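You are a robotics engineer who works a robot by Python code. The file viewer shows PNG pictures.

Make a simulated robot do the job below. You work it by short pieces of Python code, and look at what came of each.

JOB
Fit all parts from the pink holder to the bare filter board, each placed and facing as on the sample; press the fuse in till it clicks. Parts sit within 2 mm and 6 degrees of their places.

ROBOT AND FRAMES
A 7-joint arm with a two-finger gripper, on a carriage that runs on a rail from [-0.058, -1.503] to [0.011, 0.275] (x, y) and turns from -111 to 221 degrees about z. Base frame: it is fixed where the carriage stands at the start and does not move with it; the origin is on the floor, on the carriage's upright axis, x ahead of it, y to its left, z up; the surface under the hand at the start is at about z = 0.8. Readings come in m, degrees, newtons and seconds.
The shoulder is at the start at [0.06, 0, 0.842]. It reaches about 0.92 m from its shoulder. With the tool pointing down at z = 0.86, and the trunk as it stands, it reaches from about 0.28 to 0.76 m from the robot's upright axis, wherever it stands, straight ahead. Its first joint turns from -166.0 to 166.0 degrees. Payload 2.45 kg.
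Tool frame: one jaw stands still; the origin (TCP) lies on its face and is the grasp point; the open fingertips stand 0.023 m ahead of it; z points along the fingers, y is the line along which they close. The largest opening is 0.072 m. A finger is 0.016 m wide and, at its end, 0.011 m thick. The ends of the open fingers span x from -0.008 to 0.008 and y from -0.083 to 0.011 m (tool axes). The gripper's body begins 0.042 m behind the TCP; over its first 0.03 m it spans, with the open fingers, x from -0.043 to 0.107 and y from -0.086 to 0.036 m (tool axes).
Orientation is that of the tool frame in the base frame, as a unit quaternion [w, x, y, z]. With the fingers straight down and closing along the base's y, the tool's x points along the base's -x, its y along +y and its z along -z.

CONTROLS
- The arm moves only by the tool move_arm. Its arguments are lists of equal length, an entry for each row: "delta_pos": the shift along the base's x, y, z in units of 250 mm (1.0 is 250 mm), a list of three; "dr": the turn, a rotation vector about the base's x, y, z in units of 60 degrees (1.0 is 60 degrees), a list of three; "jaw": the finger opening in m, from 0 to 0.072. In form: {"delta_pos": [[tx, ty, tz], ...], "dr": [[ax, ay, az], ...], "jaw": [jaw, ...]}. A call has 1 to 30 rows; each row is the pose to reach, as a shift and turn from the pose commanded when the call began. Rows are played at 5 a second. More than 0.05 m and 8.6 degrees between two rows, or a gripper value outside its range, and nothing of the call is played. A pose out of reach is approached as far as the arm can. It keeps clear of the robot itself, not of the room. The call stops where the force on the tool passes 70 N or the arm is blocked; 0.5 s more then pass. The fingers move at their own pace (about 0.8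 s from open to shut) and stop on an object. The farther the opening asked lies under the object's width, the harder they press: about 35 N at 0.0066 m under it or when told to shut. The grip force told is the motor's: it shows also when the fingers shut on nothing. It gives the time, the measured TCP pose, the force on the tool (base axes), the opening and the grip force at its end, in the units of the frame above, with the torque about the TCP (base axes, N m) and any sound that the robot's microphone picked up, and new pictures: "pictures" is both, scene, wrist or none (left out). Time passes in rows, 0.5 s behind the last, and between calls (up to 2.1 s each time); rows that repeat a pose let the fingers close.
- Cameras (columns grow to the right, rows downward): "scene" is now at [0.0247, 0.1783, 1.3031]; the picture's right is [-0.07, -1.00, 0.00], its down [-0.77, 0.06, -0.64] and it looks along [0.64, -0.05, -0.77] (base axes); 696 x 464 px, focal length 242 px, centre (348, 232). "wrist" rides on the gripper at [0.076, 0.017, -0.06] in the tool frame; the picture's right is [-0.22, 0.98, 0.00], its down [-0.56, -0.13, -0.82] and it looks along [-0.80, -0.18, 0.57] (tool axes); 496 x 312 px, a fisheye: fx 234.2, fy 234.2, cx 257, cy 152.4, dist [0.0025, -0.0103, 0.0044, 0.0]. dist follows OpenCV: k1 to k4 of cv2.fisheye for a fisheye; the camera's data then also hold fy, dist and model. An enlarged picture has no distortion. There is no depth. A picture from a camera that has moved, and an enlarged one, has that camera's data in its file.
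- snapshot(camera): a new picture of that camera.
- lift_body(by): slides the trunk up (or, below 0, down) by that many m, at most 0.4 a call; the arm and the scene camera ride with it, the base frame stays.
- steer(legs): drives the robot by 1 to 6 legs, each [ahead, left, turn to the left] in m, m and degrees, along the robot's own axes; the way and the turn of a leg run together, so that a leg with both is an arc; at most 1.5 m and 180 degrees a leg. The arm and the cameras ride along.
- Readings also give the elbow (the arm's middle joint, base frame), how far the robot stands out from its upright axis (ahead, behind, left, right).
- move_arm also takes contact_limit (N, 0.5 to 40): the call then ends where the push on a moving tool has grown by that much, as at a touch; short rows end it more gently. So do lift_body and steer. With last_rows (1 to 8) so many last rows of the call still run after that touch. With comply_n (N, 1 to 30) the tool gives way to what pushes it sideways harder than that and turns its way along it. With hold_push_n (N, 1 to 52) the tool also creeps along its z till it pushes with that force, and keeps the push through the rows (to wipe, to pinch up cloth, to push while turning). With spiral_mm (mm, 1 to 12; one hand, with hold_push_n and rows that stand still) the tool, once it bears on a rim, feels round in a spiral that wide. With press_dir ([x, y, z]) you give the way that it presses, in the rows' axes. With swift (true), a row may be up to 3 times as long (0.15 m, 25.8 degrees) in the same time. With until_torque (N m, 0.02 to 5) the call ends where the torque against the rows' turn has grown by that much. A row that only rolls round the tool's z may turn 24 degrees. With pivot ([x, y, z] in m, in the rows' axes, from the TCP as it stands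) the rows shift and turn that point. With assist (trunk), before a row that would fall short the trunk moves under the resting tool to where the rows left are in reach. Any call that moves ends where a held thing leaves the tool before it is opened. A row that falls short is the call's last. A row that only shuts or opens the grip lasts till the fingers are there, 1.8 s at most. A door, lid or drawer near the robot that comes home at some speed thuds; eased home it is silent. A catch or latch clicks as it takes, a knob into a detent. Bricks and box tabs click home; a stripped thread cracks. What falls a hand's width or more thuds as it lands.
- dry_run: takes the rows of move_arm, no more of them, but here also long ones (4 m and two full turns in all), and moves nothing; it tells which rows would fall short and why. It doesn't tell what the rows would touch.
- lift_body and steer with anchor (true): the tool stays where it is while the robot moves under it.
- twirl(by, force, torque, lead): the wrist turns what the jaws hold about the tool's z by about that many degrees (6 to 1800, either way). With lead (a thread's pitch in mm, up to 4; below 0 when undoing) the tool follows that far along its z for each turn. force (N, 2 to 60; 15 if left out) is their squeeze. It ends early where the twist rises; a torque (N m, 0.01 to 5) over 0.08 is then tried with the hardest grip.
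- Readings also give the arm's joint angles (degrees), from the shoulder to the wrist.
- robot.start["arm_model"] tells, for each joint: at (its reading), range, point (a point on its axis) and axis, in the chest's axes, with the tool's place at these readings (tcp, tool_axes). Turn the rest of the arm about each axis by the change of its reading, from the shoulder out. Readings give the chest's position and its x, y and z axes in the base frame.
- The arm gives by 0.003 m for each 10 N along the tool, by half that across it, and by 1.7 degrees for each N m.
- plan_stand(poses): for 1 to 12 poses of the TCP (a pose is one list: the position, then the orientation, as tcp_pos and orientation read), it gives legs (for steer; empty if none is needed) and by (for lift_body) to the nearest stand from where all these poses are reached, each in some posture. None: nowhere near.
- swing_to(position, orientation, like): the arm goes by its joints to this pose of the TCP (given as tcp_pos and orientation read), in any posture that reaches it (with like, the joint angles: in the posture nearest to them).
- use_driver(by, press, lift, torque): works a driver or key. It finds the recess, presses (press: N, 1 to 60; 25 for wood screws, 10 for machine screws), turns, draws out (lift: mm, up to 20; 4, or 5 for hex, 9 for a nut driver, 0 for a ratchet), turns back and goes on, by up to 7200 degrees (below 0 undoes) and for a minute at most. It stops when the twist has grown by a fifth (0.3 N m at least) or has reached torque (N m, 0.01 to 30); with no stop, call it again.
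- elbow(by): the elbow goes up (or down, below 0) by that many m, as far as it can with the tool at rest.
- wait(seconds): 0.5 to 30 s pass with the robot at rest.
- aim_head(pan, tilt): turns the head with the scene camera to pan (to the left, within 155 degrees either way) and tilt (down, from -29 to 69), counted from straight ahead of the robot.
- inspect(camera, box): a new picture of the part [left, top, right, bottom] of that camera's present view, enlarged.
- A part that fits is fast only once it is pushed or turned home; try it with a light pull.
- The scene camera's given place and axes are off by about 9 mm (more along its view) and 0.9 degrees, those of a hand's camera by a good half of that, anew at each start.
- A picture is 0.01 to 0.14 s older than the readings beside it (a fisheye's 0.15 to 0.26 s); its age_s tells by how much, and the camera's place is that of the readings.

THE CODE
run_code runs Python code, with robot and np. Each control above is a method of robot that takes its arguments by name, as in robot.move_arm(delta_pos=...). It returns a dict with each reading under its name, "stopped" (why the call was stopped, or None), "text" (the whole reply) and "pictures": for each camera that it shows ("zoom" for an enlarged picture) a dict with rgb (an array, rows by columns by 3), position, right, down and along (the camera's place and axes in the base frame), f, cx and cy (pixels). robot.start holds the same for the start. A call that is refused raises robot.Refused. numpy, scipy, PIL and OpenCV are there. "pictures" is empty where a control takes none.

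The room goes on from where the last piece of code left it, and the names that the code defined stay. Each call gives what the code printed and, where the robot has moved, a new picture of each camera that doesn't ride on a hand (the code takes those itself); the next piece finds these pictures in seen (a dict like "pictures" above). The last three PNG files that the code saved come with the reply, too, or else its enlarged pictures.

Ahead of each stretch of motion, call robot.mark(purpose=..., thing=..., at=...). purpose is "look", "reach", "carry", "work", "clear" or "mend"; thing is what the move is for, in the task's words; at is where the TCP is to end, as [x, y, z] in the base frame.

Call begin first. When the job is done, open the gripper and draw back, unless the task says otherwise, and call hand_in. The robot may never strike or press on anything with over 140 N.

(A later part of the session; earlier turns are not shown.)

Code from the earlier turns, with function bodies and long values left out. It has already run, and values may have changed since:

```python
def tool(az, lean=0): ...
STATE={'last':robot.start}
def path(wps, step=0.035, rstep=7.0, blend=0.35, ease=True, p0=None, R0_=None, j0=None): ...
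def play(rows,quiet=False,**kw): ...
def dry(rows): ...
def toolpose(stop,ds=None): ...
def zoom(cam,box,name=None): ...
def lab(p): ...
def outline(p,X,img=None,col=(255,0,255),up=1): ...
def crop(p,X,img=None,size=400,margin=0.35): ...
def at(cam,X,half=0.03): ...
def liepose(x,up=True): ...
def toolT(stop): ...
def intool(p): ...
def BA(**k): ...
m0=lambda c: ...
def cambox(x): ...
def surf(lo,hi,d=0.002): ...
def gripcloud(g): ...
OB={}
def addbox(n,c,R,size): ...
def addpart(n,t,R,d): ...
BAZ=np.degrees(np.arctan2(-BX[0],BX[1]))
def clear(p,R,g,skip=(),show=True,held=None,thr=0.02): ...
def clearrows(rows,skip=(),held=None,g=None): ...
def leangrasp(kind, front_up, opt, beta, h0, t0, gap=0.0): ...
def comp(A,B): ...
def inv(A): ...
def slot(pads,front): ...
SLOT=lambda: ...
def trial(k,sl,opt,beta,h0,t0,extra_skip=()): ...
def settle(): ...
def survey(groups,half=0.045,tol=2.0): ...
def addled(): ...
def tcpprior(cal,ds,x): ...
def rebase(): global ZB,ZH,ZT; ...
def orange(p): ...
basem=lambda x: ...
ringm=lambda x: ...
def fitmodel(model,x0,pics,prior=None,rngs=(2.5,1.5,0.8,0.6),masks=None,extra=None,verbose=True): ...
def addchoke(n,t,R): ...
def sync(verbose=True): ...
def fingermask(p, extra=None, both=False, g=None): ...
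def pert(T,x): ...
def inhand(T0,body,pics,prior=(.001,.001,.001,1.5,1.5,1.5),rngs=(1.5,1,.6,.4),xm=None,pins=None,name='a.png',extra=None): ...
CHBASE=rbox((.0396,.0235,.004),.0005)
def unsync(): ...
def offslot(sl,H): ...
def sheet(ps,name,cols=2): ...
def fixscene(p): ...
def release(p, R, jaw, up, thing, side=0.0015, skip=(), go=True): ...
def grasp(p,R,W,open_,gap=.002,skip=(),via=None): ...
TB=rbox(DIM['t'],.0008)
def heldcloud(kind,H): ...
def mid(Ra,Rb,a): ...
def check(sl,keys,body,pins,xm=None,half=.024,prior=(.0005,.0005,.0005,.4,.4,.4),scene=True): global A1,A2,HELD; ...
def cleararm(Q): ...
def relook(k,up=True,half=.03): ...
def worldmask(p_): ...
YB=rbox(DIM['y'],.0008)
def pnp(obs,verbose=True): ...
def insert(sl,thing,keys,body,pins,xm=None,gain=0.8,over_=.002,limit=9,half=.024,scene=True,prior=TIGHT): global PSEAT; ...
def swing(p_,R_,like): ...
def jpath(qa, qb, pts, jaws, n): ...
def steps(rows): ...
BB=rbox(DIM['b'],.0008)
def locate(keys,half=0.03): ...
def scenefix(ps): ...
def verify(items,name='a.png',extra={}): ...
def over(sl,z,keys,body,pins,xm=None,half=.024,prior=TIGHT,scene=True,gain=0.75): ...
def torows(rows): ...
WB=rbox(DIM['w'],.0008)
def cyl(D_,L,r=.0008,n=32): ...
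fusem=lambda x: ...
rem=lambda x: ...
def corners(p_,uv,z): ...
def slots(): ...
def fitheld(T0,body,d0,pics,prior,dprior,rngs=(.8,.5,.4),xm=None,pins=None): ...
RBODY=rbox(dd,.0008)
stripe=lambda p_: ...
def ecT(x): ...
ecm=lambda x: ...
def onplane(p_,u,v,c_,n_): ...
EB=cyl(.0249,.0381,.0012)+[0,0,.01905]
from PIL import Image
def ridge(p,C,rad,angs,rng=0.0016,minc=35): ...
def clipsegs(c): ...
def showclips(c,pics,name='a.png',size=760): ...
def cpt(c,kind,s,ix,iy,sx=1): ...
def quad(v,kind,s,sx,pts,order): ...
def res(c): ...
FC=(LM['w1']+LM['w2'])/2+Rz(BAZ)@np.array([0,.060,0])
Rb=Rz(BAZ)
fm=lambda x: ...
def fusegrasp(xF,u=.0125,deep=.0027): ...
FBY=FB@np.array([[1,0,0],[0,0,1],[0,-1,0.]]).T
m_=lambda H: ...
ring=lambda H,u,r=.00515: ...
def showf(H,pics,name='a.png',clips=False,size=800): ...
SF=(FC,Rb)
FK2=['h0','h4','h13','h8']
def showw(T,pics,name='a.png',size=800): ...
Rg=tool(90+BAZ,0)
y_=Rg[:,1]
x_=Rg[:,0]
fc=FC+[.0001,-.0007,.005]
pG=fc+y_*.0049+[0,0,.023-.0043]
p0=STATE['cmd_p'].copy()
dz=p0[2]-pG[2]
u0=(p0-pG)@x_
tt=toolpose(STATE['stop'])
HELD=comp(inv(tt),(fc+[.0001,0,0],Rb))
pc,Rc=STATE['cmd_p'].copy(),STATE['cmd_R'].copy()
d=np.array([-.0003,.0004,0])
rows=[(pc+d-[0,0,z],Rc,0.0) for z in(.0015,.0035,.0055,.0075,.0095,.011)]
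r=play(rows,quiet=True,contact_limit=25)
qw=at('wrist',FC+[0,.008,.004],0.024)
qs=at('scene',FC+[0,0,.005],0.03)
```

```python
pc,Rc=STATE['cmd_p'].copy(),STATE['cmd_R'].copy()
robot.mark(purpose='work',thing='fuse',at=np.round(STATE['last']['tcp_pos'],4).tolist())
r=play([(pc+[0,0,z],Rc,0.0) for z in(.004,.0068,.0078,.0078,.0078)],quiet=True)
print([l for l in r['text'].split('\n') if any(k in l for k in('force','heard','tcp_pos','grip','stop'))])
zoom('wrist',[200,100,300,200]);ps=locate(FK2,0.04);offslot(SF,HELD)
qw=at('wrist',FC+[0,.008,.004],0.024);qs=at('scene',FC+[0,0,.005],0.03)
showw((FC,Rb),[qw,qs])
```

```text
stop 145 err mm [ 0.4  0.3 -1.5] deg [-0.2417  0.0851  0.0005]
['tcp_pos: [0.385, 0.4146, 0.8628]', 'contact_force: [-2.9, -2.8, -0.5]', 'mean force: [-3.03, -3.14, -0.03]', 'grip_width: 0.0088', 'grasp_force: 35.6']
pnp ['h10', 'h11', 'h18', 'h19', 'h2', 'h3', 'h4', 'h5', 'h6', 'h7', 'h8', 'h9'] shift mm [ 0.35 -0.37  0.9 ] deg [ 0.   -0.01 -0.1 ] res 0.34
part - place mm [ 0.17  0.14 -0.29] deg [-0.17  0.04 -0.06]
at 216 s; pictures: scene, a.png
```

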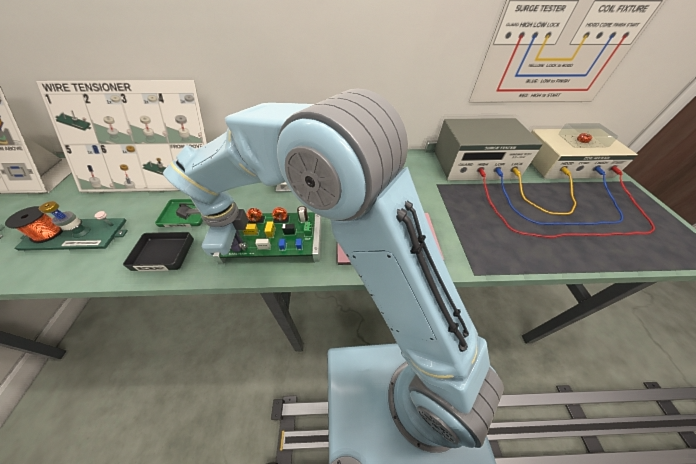

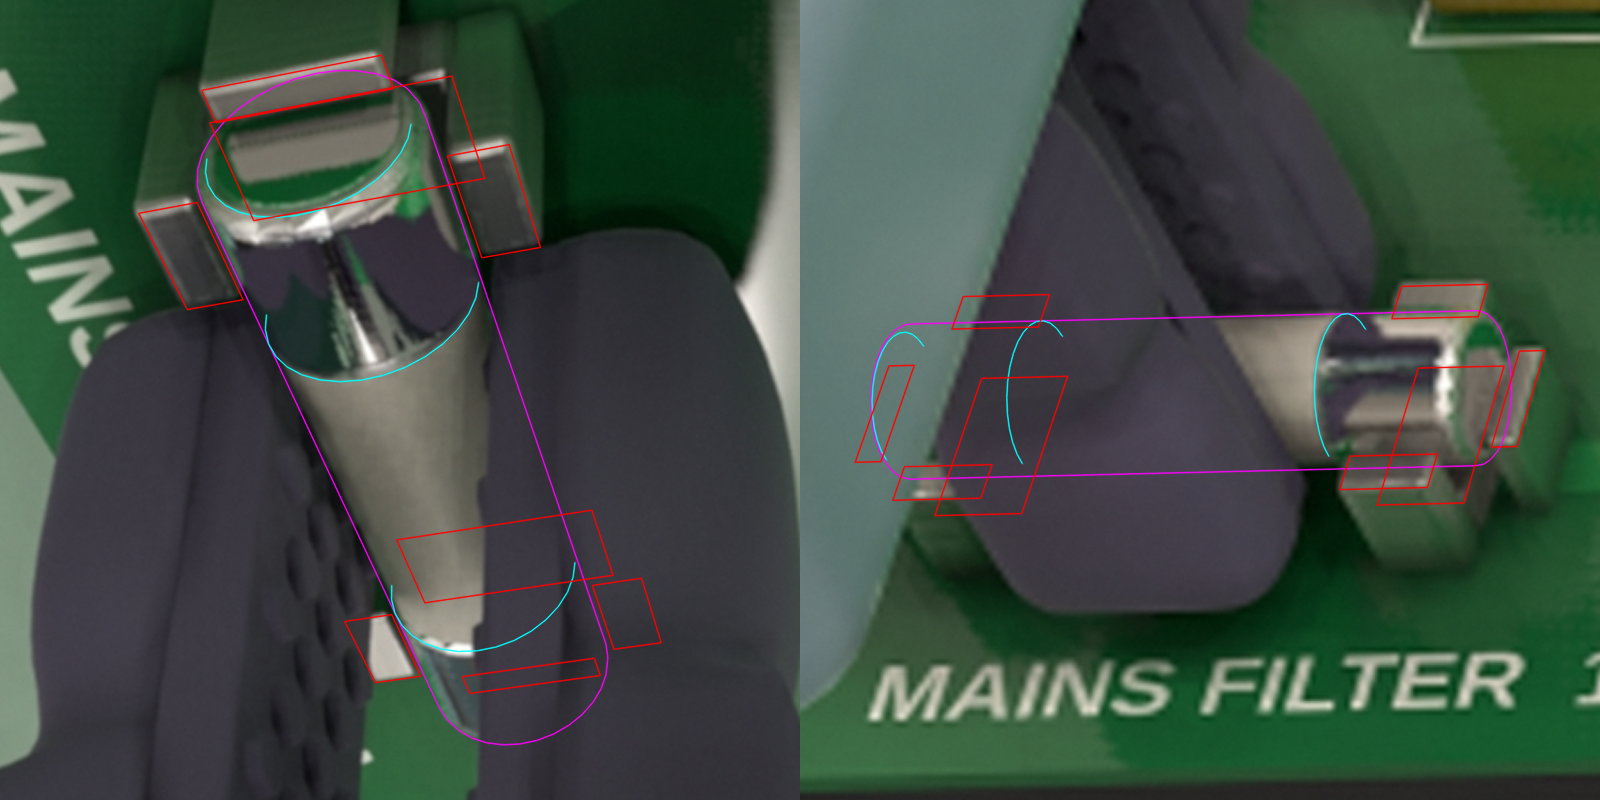

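```python
pc,Rc=STATE['cmd_p'].copy(),STATE['cmd_R'].copy()
r=play([(pc+[-.0004,-.0004,0]+[0,0,z],Rc,0.0) for z in(.0014,.0014,.0014)],quiet=True)
print([l for l in r['text'].split('\n') if any(k in l for k in('force','heard','tcp_pos','grip','stop'))])
zoom('wrist',[200,100,300,200]);ps=locate(FK2,0.04);offslot(SF,HELD)
qw=at('wrist',FC+[0,.008,.004],0.024);qs=at('scene',FC+[0,0,.005],0.03)
showw((FC,Rb),[qw,qs])
```

```text
stop 146 err mm [ 0.8  0.9 -3.3] deg [-0.2417  0.0851  0.0005]
['tcp_pos: [0.385, 0.4148, 0.8624]', 'contact_force: [-1.9, -1.1, -2.4]', 'mean force: [-0.94, 0.01, -0.91]', 'grip_width: 0.0088', 'grasp_force: 34.8']
pnp ['h10', 'h11', 'h18', 'h19', 'h2', 'h3', 'h4', 'h5', 'h6', 'h7', 'h8', 'h9'] shift mm [ 0.53 -0.3  -0.31] deg [-0.   -0.03 -0.04] res 0.24
part - place mm [ 0.14  0.22 -0.15] deg [-0.17 -0.05 -0.09]
at 217 s; pictures: scene, a.png
```

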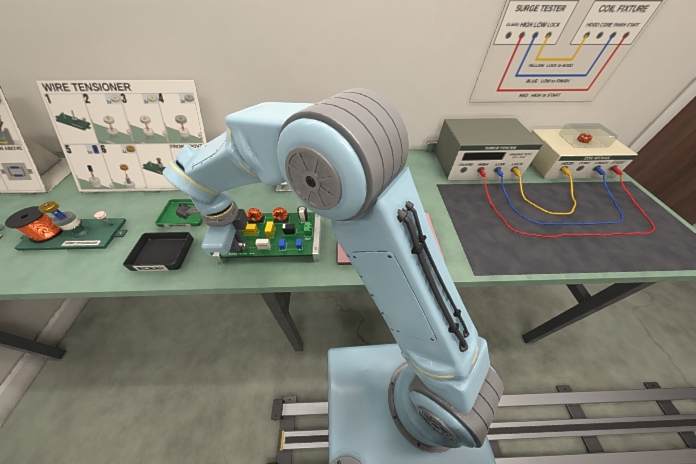

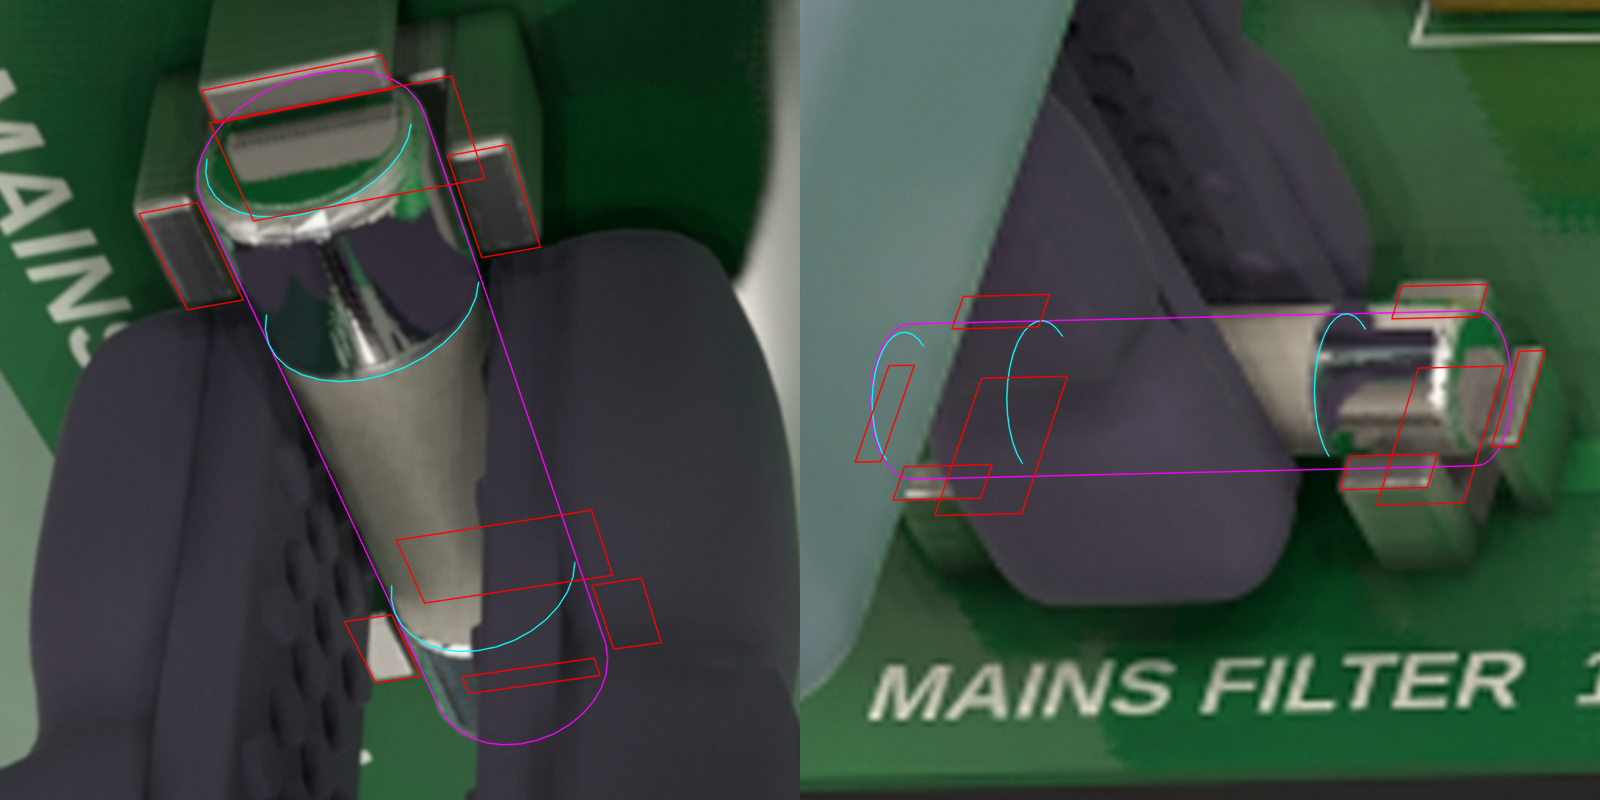

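```python
r=settle()
print([l for l in r['text'].split('\n') if any(k in l for k in('force','heard','tcp_pos','grip','stop'))])
zoom('wrist',[200,100,300,200]);ps=locate(FK2,0.04);offslot(SF,HELD)
qw=at('wrist',FC+[0,.008,.004],0.024);qs=at('scene',FC+[0,0,.005],0.03)
showw((FC,Rb),[qw,qs])
```

```text
['tcp_pos: [0.385, 0.4148, 0.8627]', 'contact_force: [-1.2, -0.6, -3.0]', 'mean force: [-0.95, -0.9, -3.03]', 'grip_width: 0.0088', 'grasp_force: 34.5']
pnp ['h10', 'h11', 'h18', 'h19', 'h2', 'h3', 'h4', 'h5', 'h6', 'h7', 'h8', 'h9'] shift mm [ 0.53 -0.36  0.35] deg [-0.02 -0.06 -0.02] res 0.25
part - place mm [0.2  0.07 0.79] deg [-0.17 -0.09 -0.08]
at 218 s; pictures: scene, a.png
```

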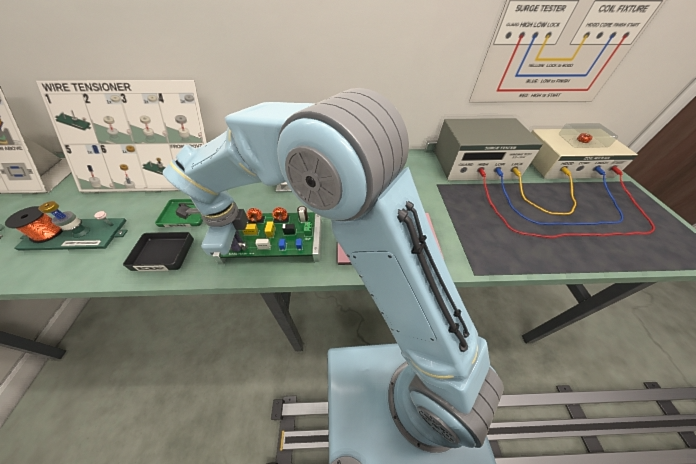

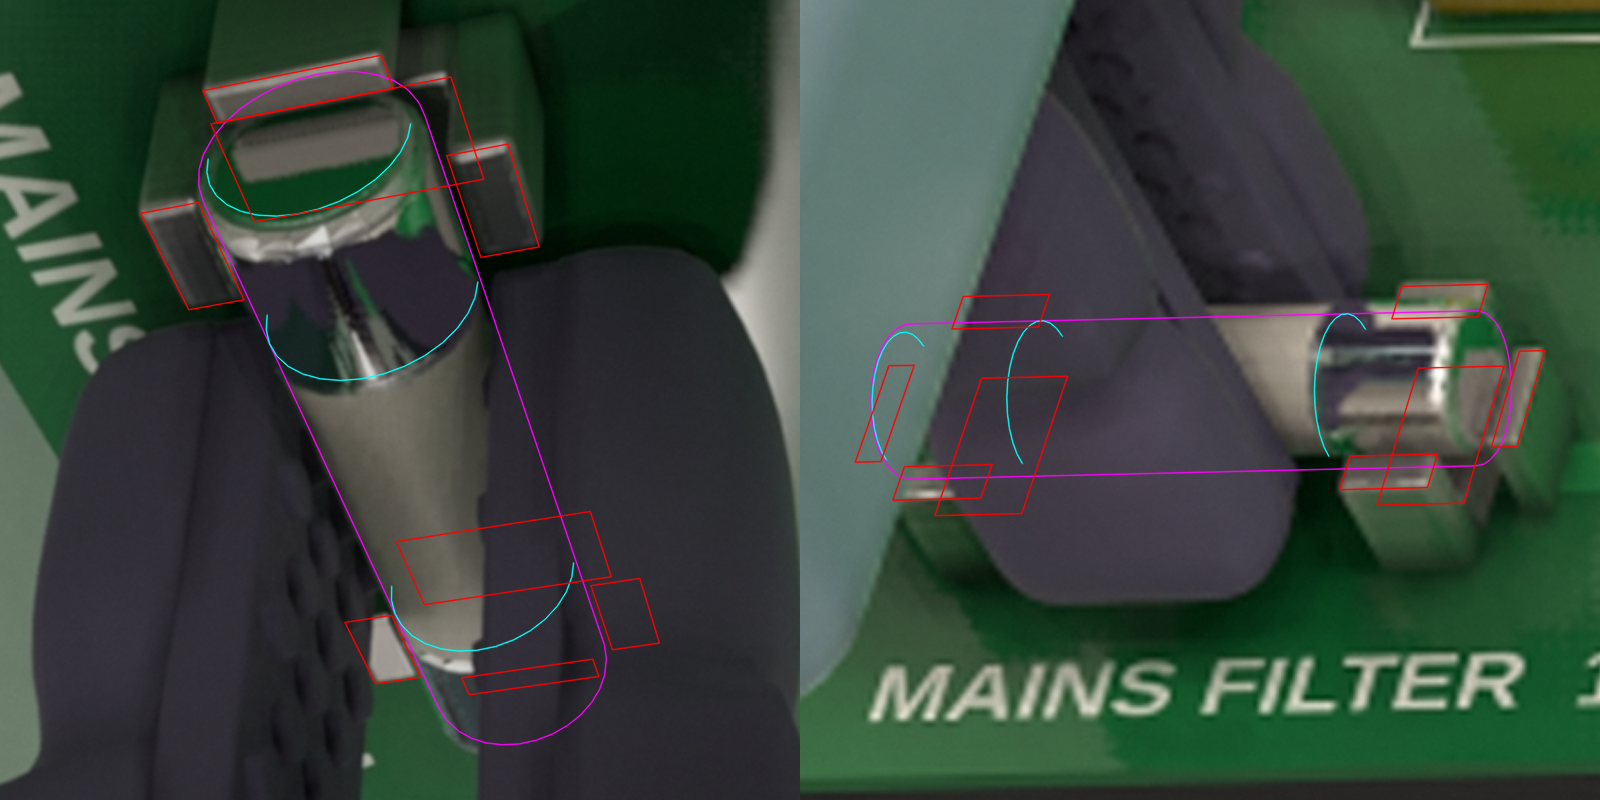

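```python
pc,Rc=STATE['cmd_p'].copy(),STATE['cmd_R'].copy()
robot.mark(purpose='work',thing='fuse',at=[0.385,0.4146,0.8622])
r=play([(pc-[0,0,z],Rc,0.0) for z in(.003,.0055)],quiet=True)
print([l for l in r['text'].split('\n') if any(k in l for k in('force','heard','tcp_pos','grip','stop'))])
assert r['contact_force'][2]>0.8
pc=STATE['cmd_p'].copy();y_=Rc[:,1]
p1=pc+[0,0,.002];p2=p1+y_*.002+[0,0,.002]
end=np.array([.355,.455,.985])
rows=[(p1,Rc,.018),(p2,Rc,.018)]+path([(p2+[0,0,.018],Rc,.018,.012),(p2+[-.004,.004,.05],Rc,.025,.028),(end,Rc,.05)],p0=p2,R0_=Rc,j0=.018)
clearrows(rows);dry(rows)
robot.mark(purpose='clear',thing='fuse',at=end.tolist())
r=play(rows,quiet=True);print(r['stopped'],r['contact_force'],r['grip_width'],[l for l in r['text'].split('\n') if 'heard' in l]);settle()
w=robot.snapshot(camera='wrist')
Image.fromarray(w['pictures']['wrist']['rgb']).resize((992,624)).save('w.png')
zb=zoom('scene',[208,195,328,275]);Image.fromarray(zb['rgb']).resize((1392,928),Image.BICUBIC).save('a.png')
zs=zoom('scene',[255,115,375,195]);Image.fromarray(zs['rgb']).resize((1392,928),Image.BICUBIC).save('b.png')
```

```text
stop 148 err mm [0.8 0.9 2.5] deg [-0.1648 -0.1593 -0.    ]
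['tcp_pos: [0.385, 0.4148, 0.8627]', 'contact_force: [-3.9, -1.2, 3.1]', 'grip_width: 0.0088', 'grasp_force: 34.6']
  path: fix/floorL 3.4@0; fix/wallL1 3.4@0; mov/floorL 3.5@0; mov/wallL-1 3.5@0; mov/wallR-1 3.5@0; fix/floorR 3.6@0; fix/wallR1 3.6@0; mov/floorR 3.6@0; fix/board 4.0@0; mov/board 4.0@0
9 rows: every row is in reach
stop 149 err mm [3.1 0.6 0.4] deg [-0.165  -0.1591 -0.162 ]
None [0.4, -0.4, -0.6] 0.0498 []
at 222 s; pictures: scene, w.png, a.png, b.png
```

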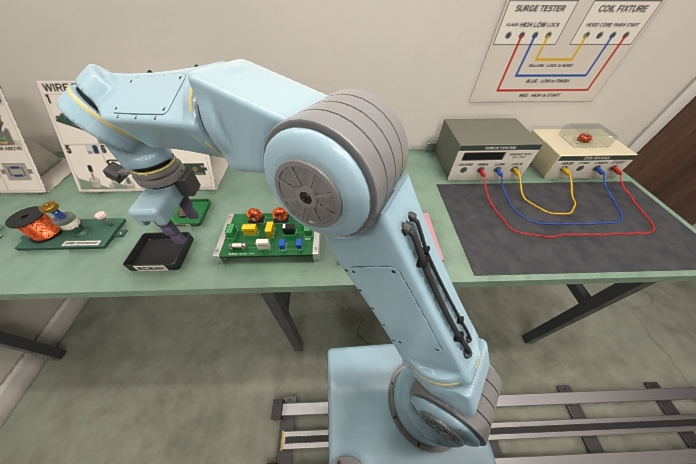

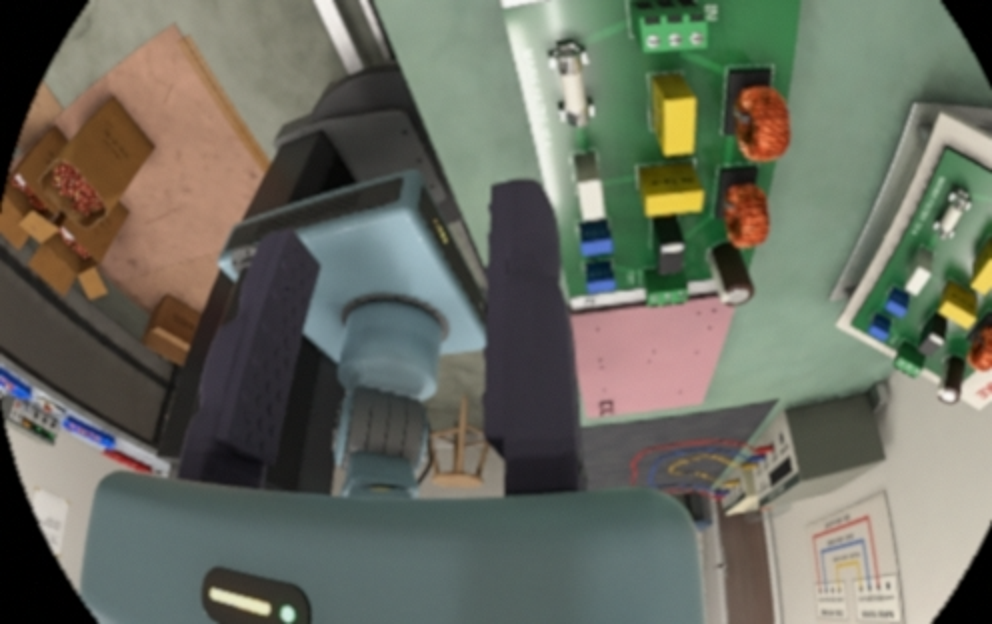

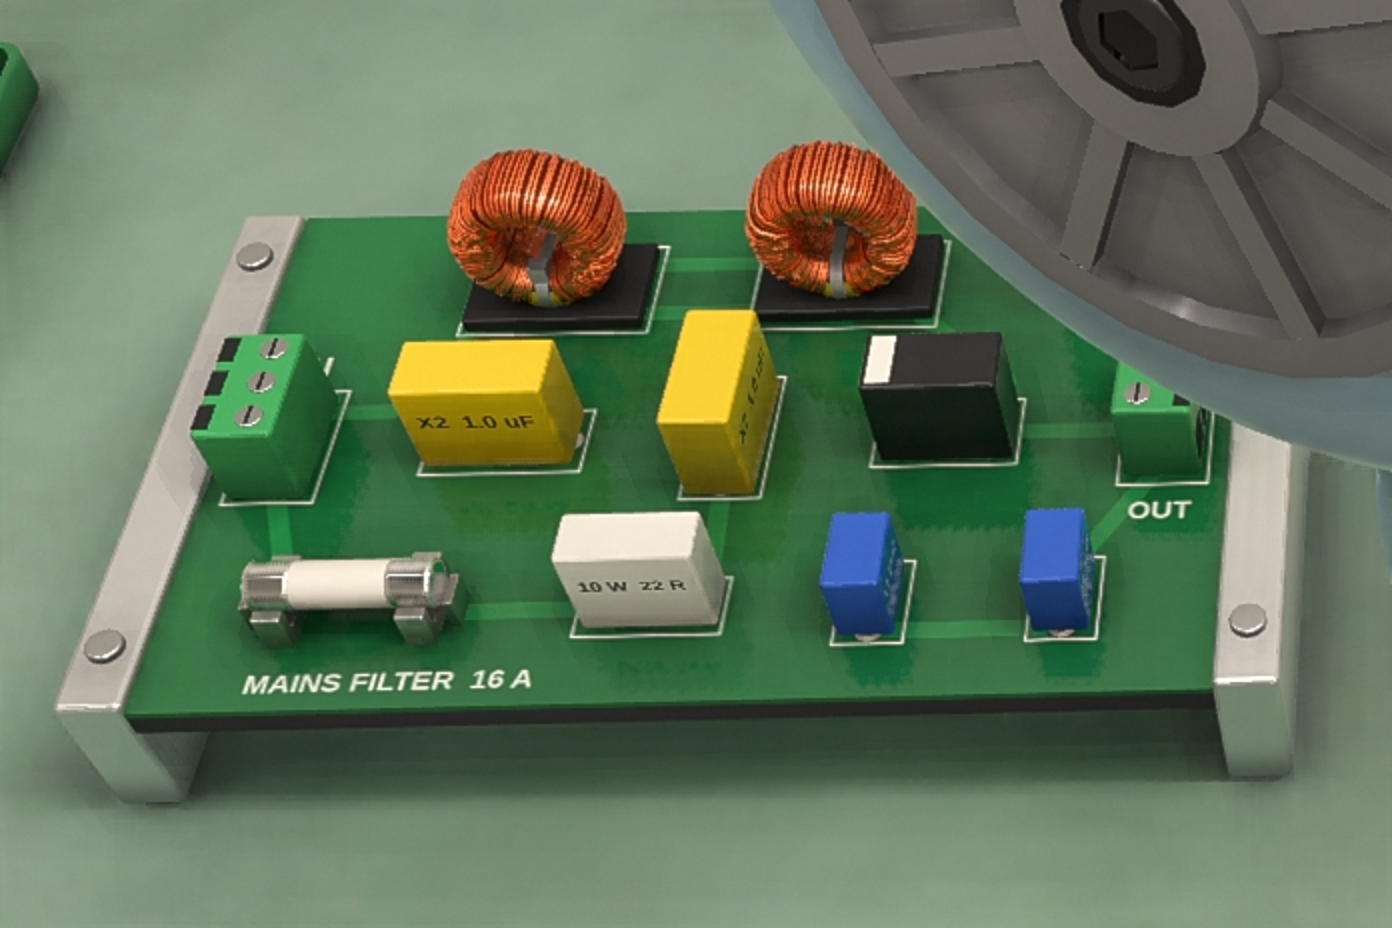

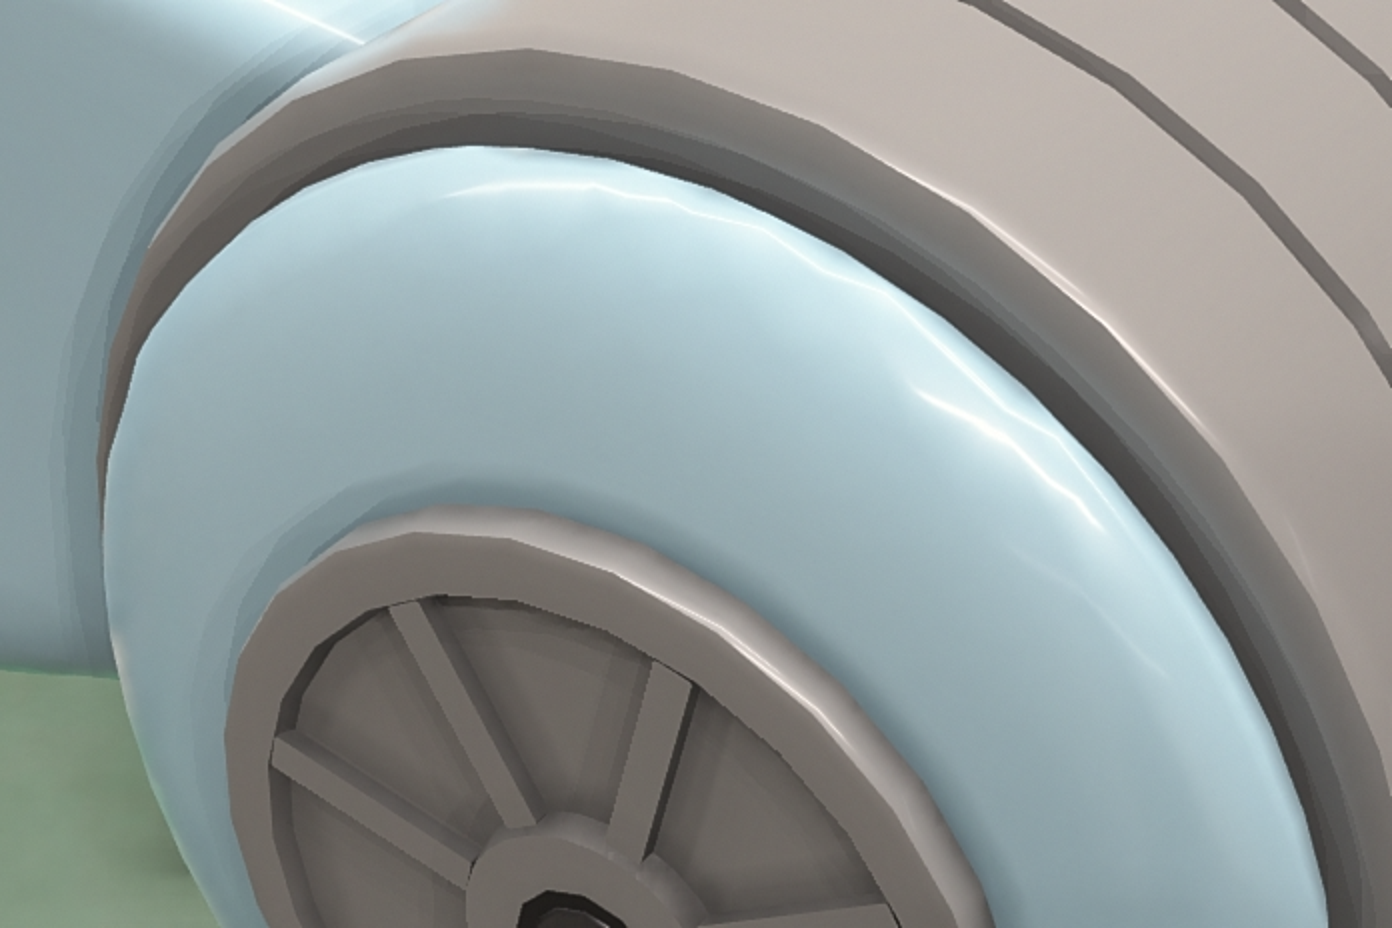

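```python
ps=locate(['h0','h12','h22','h4','h17','h25','h8','h20'],0.04)
S_=slots();print(list(S_.keys()))
items=[('chL',CHBASE),('chR',CHBASE),('in',TB),('out',TB),('yA',YB),('yB',YB),('relay',RBODY),('w',WB),('bA',BB),('bB',BB),('ec',EB)]
km={k.lower():k for k in S_}
print(km)
```

```text
pnp ['h0', 'h1', 'h10', 'h11', 'h12', 'h13', 'h14', 'h15', 'h16', 'h17', 'h18', 'h19', 'h2', 'h20', 'h21', 'h22', 'h23', 'h24', 'h25', 'h26', 'h27', 'h28', 'h3', 'h4', 'h5', 'h6', 'h7', 'h8', 'h9'] shift mm [-0.12 -0.34  0.28] deg [-0.04 -0.08 -0.04] res 0.15
['IN', 'OUT', 'yA', 'yB', 'w', 'bA', 'bB', 'chL', 'chR', 'relay', 'ec']
{'in': 'IN', 'out': 'OUT', 'ya': 'yA', 'yb': 'yB', 'w': 'w', 'ba': 'bA', 'bb': 'bB', 'chl': 'chL', 'chr': 'chR', 'relay': 'relay', 'ec': 'ec'}
at 222 s; pictures: 952_zoom.png, 953_zoom.png, 954_zoom.png
```

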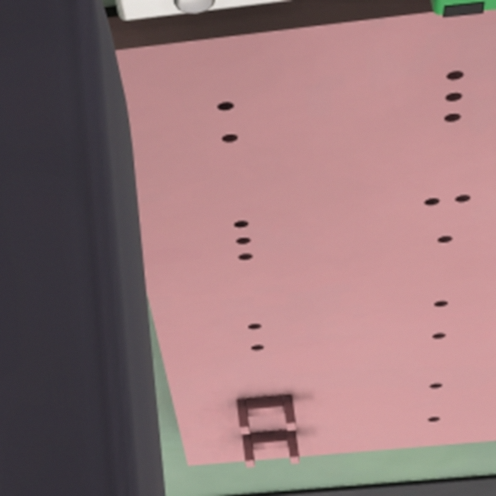

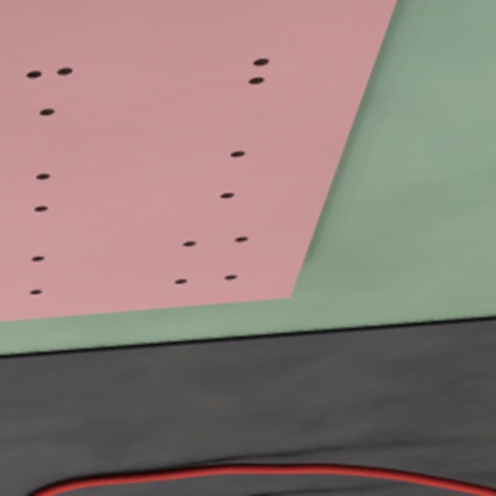

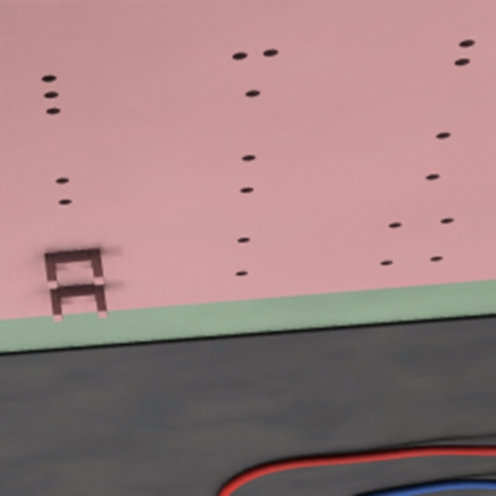

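```python
S_['fuse']=(FC,Rb)
items=[('chL',CHBASE),('chR',CHBASE),('IN',TB),('OUT',TB),('yA',YB),('yB',YB),('relay',RBODY),('w',WB),('bA',BB),('bB',BB),('ec',EB),('fuse',FBY)]
ims=[]
for k,body in items:
    sl=S_[k];c=sl[0]+[0,0,.018 if k=='ec' else 0 if k=='fuse' else .01]
    pics=[q for q in [at('wrist',c,.028)]+([] if k in('ec','OUT') else [at('scene',c,.028)]) if q is not None]
    m=lambda x:body@pert(sl,x)[1].T+pert(sl,x)[0]
    x=fitmodel(m,np.zeros(6),pics,prior=[.001,.001,.001,1,1,2],rngs=(1.5,1,.6),verbose=False,masks=[orange(p_) for p_ in pics] if k[:2]=='ch' else None)
    print(k,'mm',(x[:3]*1000).round(2),'deg',x[3:].round(2))
    q=crop(pics[0],m(np.zeros(6)),size=400,margin=.25);ims.append(outline(q,m(np.zeros(6))))
sheet(ims,'a.png',4)
zs=zoom('wrist',[410,50,496,215]);Image.fromarray(zs['rgb']).resize((992,992),Image.BICUBIC).save('b.png')
qs=at('scene',FC,0.03);qw=at('wrist',FC,0.026);showw((FC,Rb),[qw,qs],'c.png')
```

```text
chL mm [-1.32  0.07 -0.18] deg [-0.3   1.08 -0.22]
chR mm [ 1.02 -0.58 -2.37] deg [ 0.09 -0.32  0.07]
IN mm [-0.79  1.05 -0.61] deg [ 3.21  1.32 -0.72]
OUT mm [ 0.44  0.73 -0.75] deg [-0.36 -0.48 -1.07]
yA mm [0.53 0.64 0.17] deg [ 0.04 -0.   -0.47]
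yB mm [-0.61 -0.2   0.14] deg [ 0.01  0.09 -1.41]
relay mm [-1.06 -0.91 -0.19] deg [-1.22  2.68  0.75]
w mm [-0.97 -1.18 -0.23] deg [-1.1   3.73 -0.02]
bA mm [0.67 0.46 0.12] deg [-0.08 -0.13  0.19]
bB mm [0.63 0.24 0.14] deg [-0.21 -0.17  1.39]
ec mm [-1.62  2.91  1.39] deg [-0.13 -0.05 -0.58]
fuse mm [-0.07  0.01  1.44] deg [-0.43  0.35 -0.7 ]
at 222 s; pictures: a.png, b.png, c.png
```

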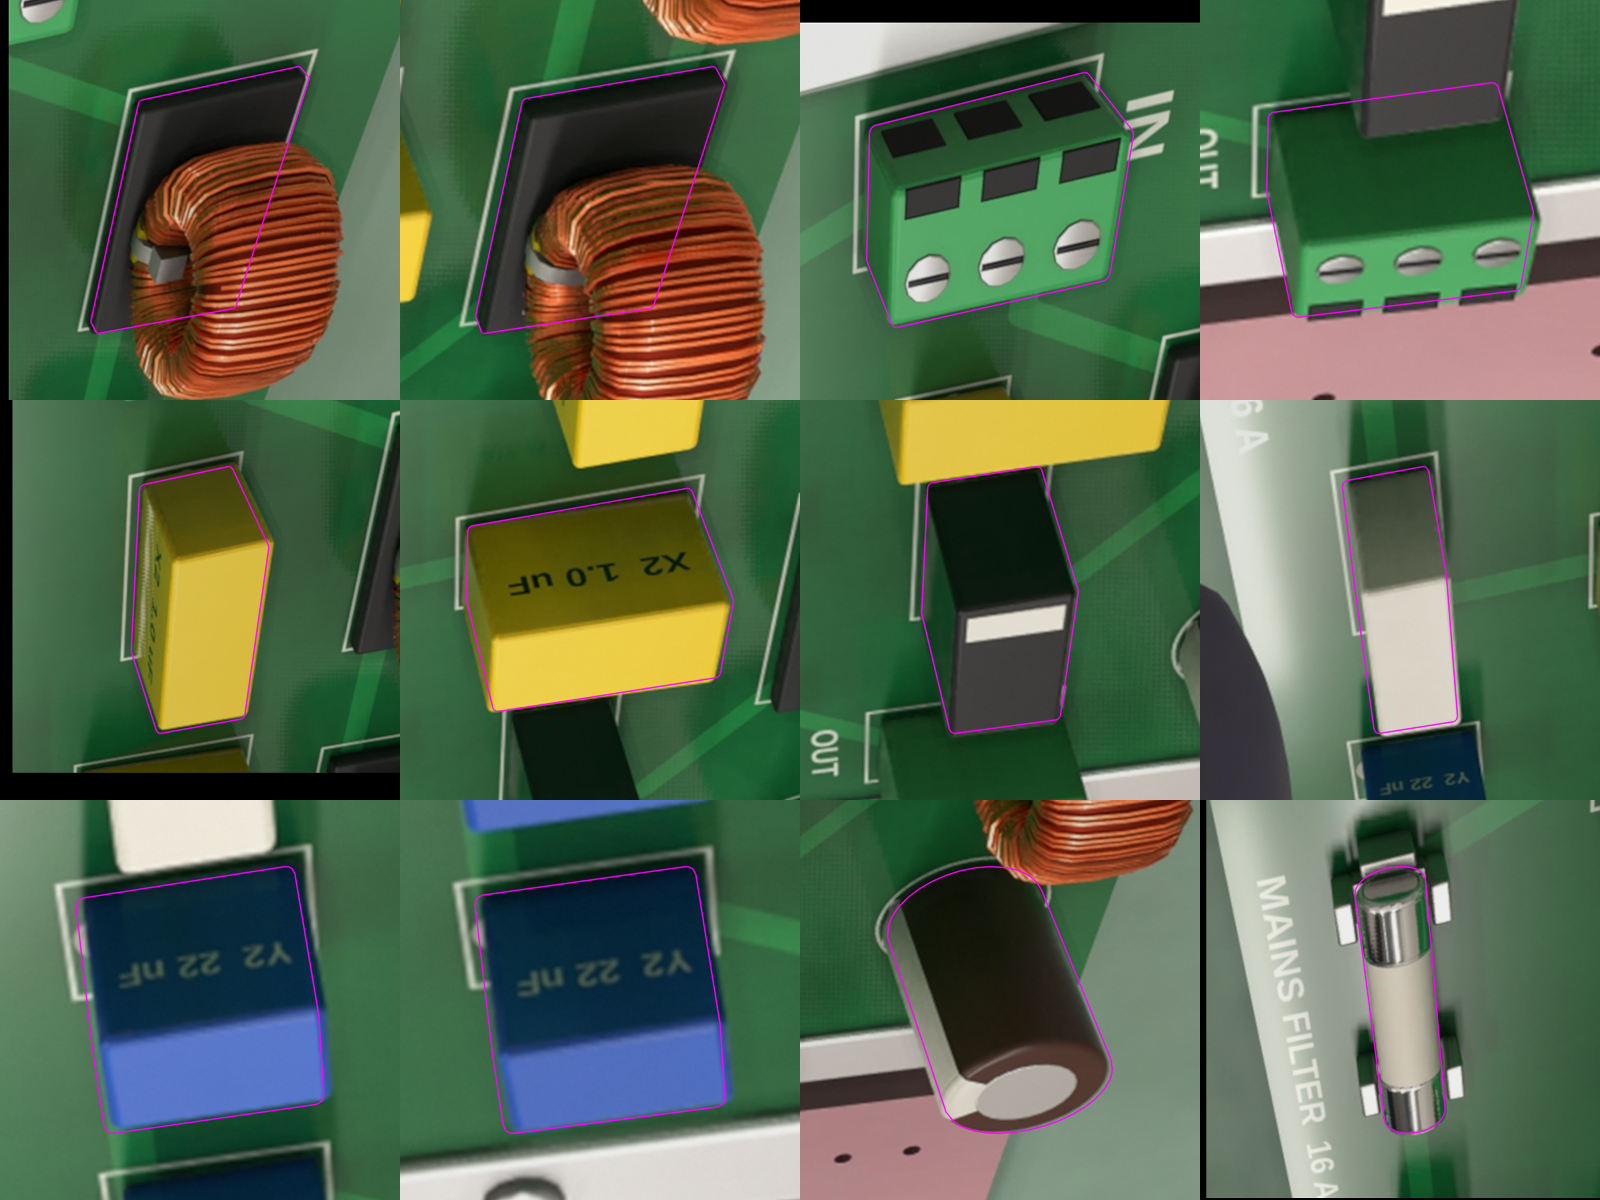

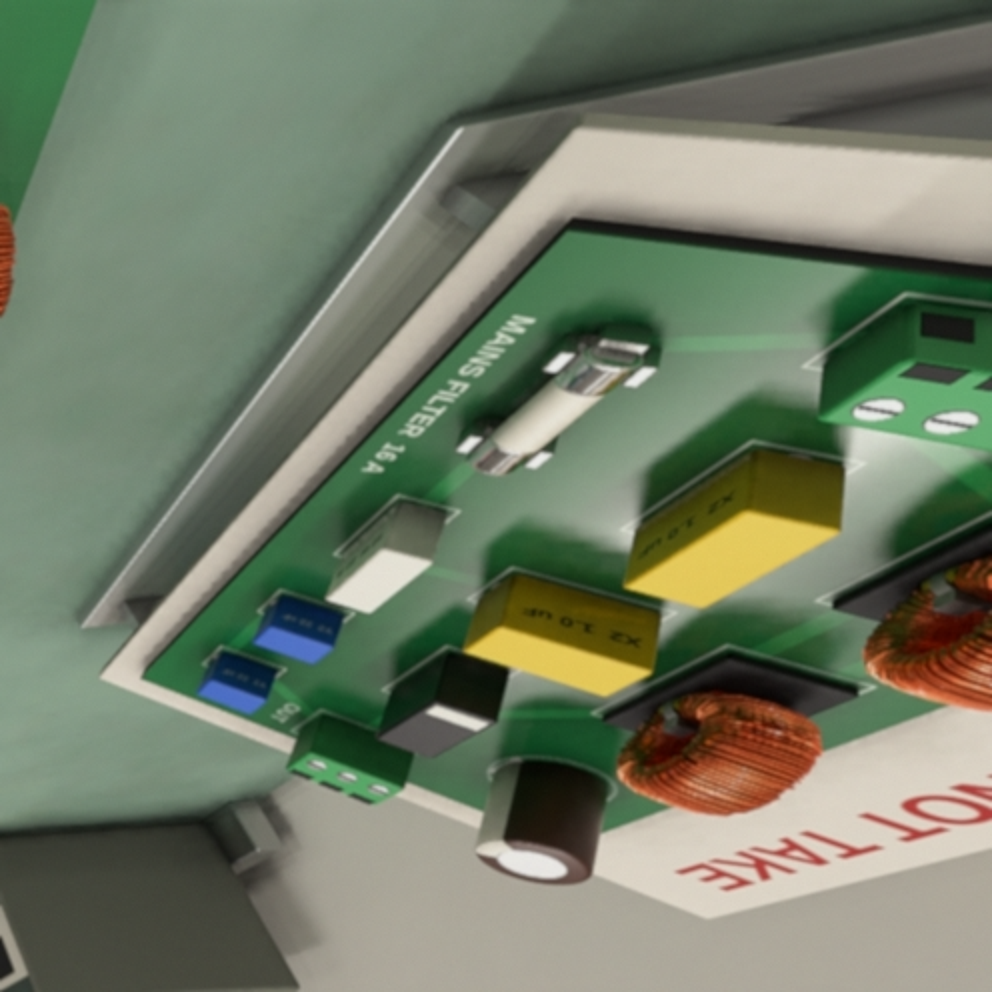

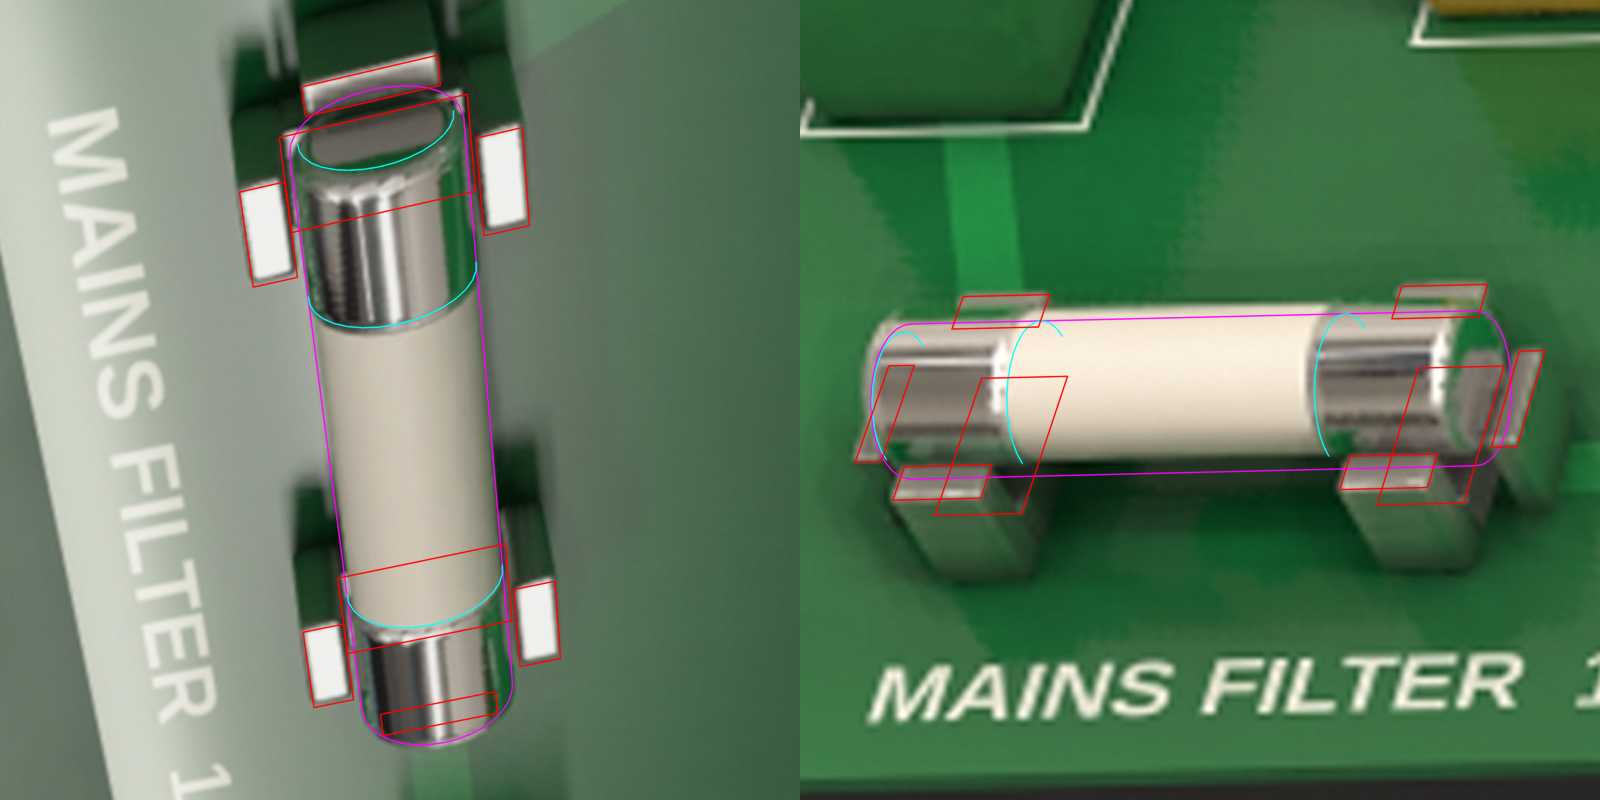

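```python
sync()
Rg=tool(90+BAZ,0);y_=Rg[:,1];x_=Rg[:,0]
fc=FC+[0,0,.001]
pG=fc+y_*.0047+[0,0,.023-.0038]
OB['fuseS']=(fc,Rb,np.array([.00515,.019,.00515]))
rows=path([(pG+y_*.002+[-.003,.004,.05],Rg,.02),(pG+y_*.0025+[0,0,.013],Rg,.018,.022)])
clearrows(rows);print(len(rows))
robot.mark(purpose='mend',thing='fuse',at=pG.round(4).tolist())
r=play(rows,quiet=True);print(r['stopped'],r['contact_force'],r['grip_width']);settle()
zoom('wrist',[200,100,300,200]);ps=locate(FK2,0.04);tt=toolpose(STATE['stop']);print(tt[0],pG)
qw=at('wrist',FC+[0,.008,.004],0.024);qs=at('scene',FC+[0,0,.005],0.03)
showw((fc,Rb),[qw,qs])
```

```text
true-cmd mm [3.46 0.03 0.31] deg [-0.08 -0.03 -0.17] total [ 3.4 -1.7 -1. ]
  path: fix/fuseS 4.5@5; mov/fuseS 7.8@5; fix/wallL1 10.5@5; fix/wallR1 10.5@5; mov/wallL-1 11.0@5; mov/wallR-1 11.0@5; fix/floorL 15.8@5; fix/floorR 15.8@5; fix/wallL-1 16.6@5; fix/wallR-1 16.6@5
6
stop 151 err mm [-3.0684  0.34   -1.9439] deg [-0.0795  0.0826  0.0898]
None [0.1, 1.1, -0.8] 0.0181
pnp ['h1', 'h10', 'h11', 'h15', 'h16', 'h17', 'h18', 'h19', 'h2', 'h20', 'h21', 'h3', 'h4', 'h5', 'h6', 'h7', 'h8', 'h9'] shift mm [-1.11 -0.85  0.68] deg [-0.07  0.03  0.01] res 0.24
[0.3856 0.4141 0.875 ] [0.3852 0.4139 0.8635]
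at 224 s; pictures: scene, a.png
```

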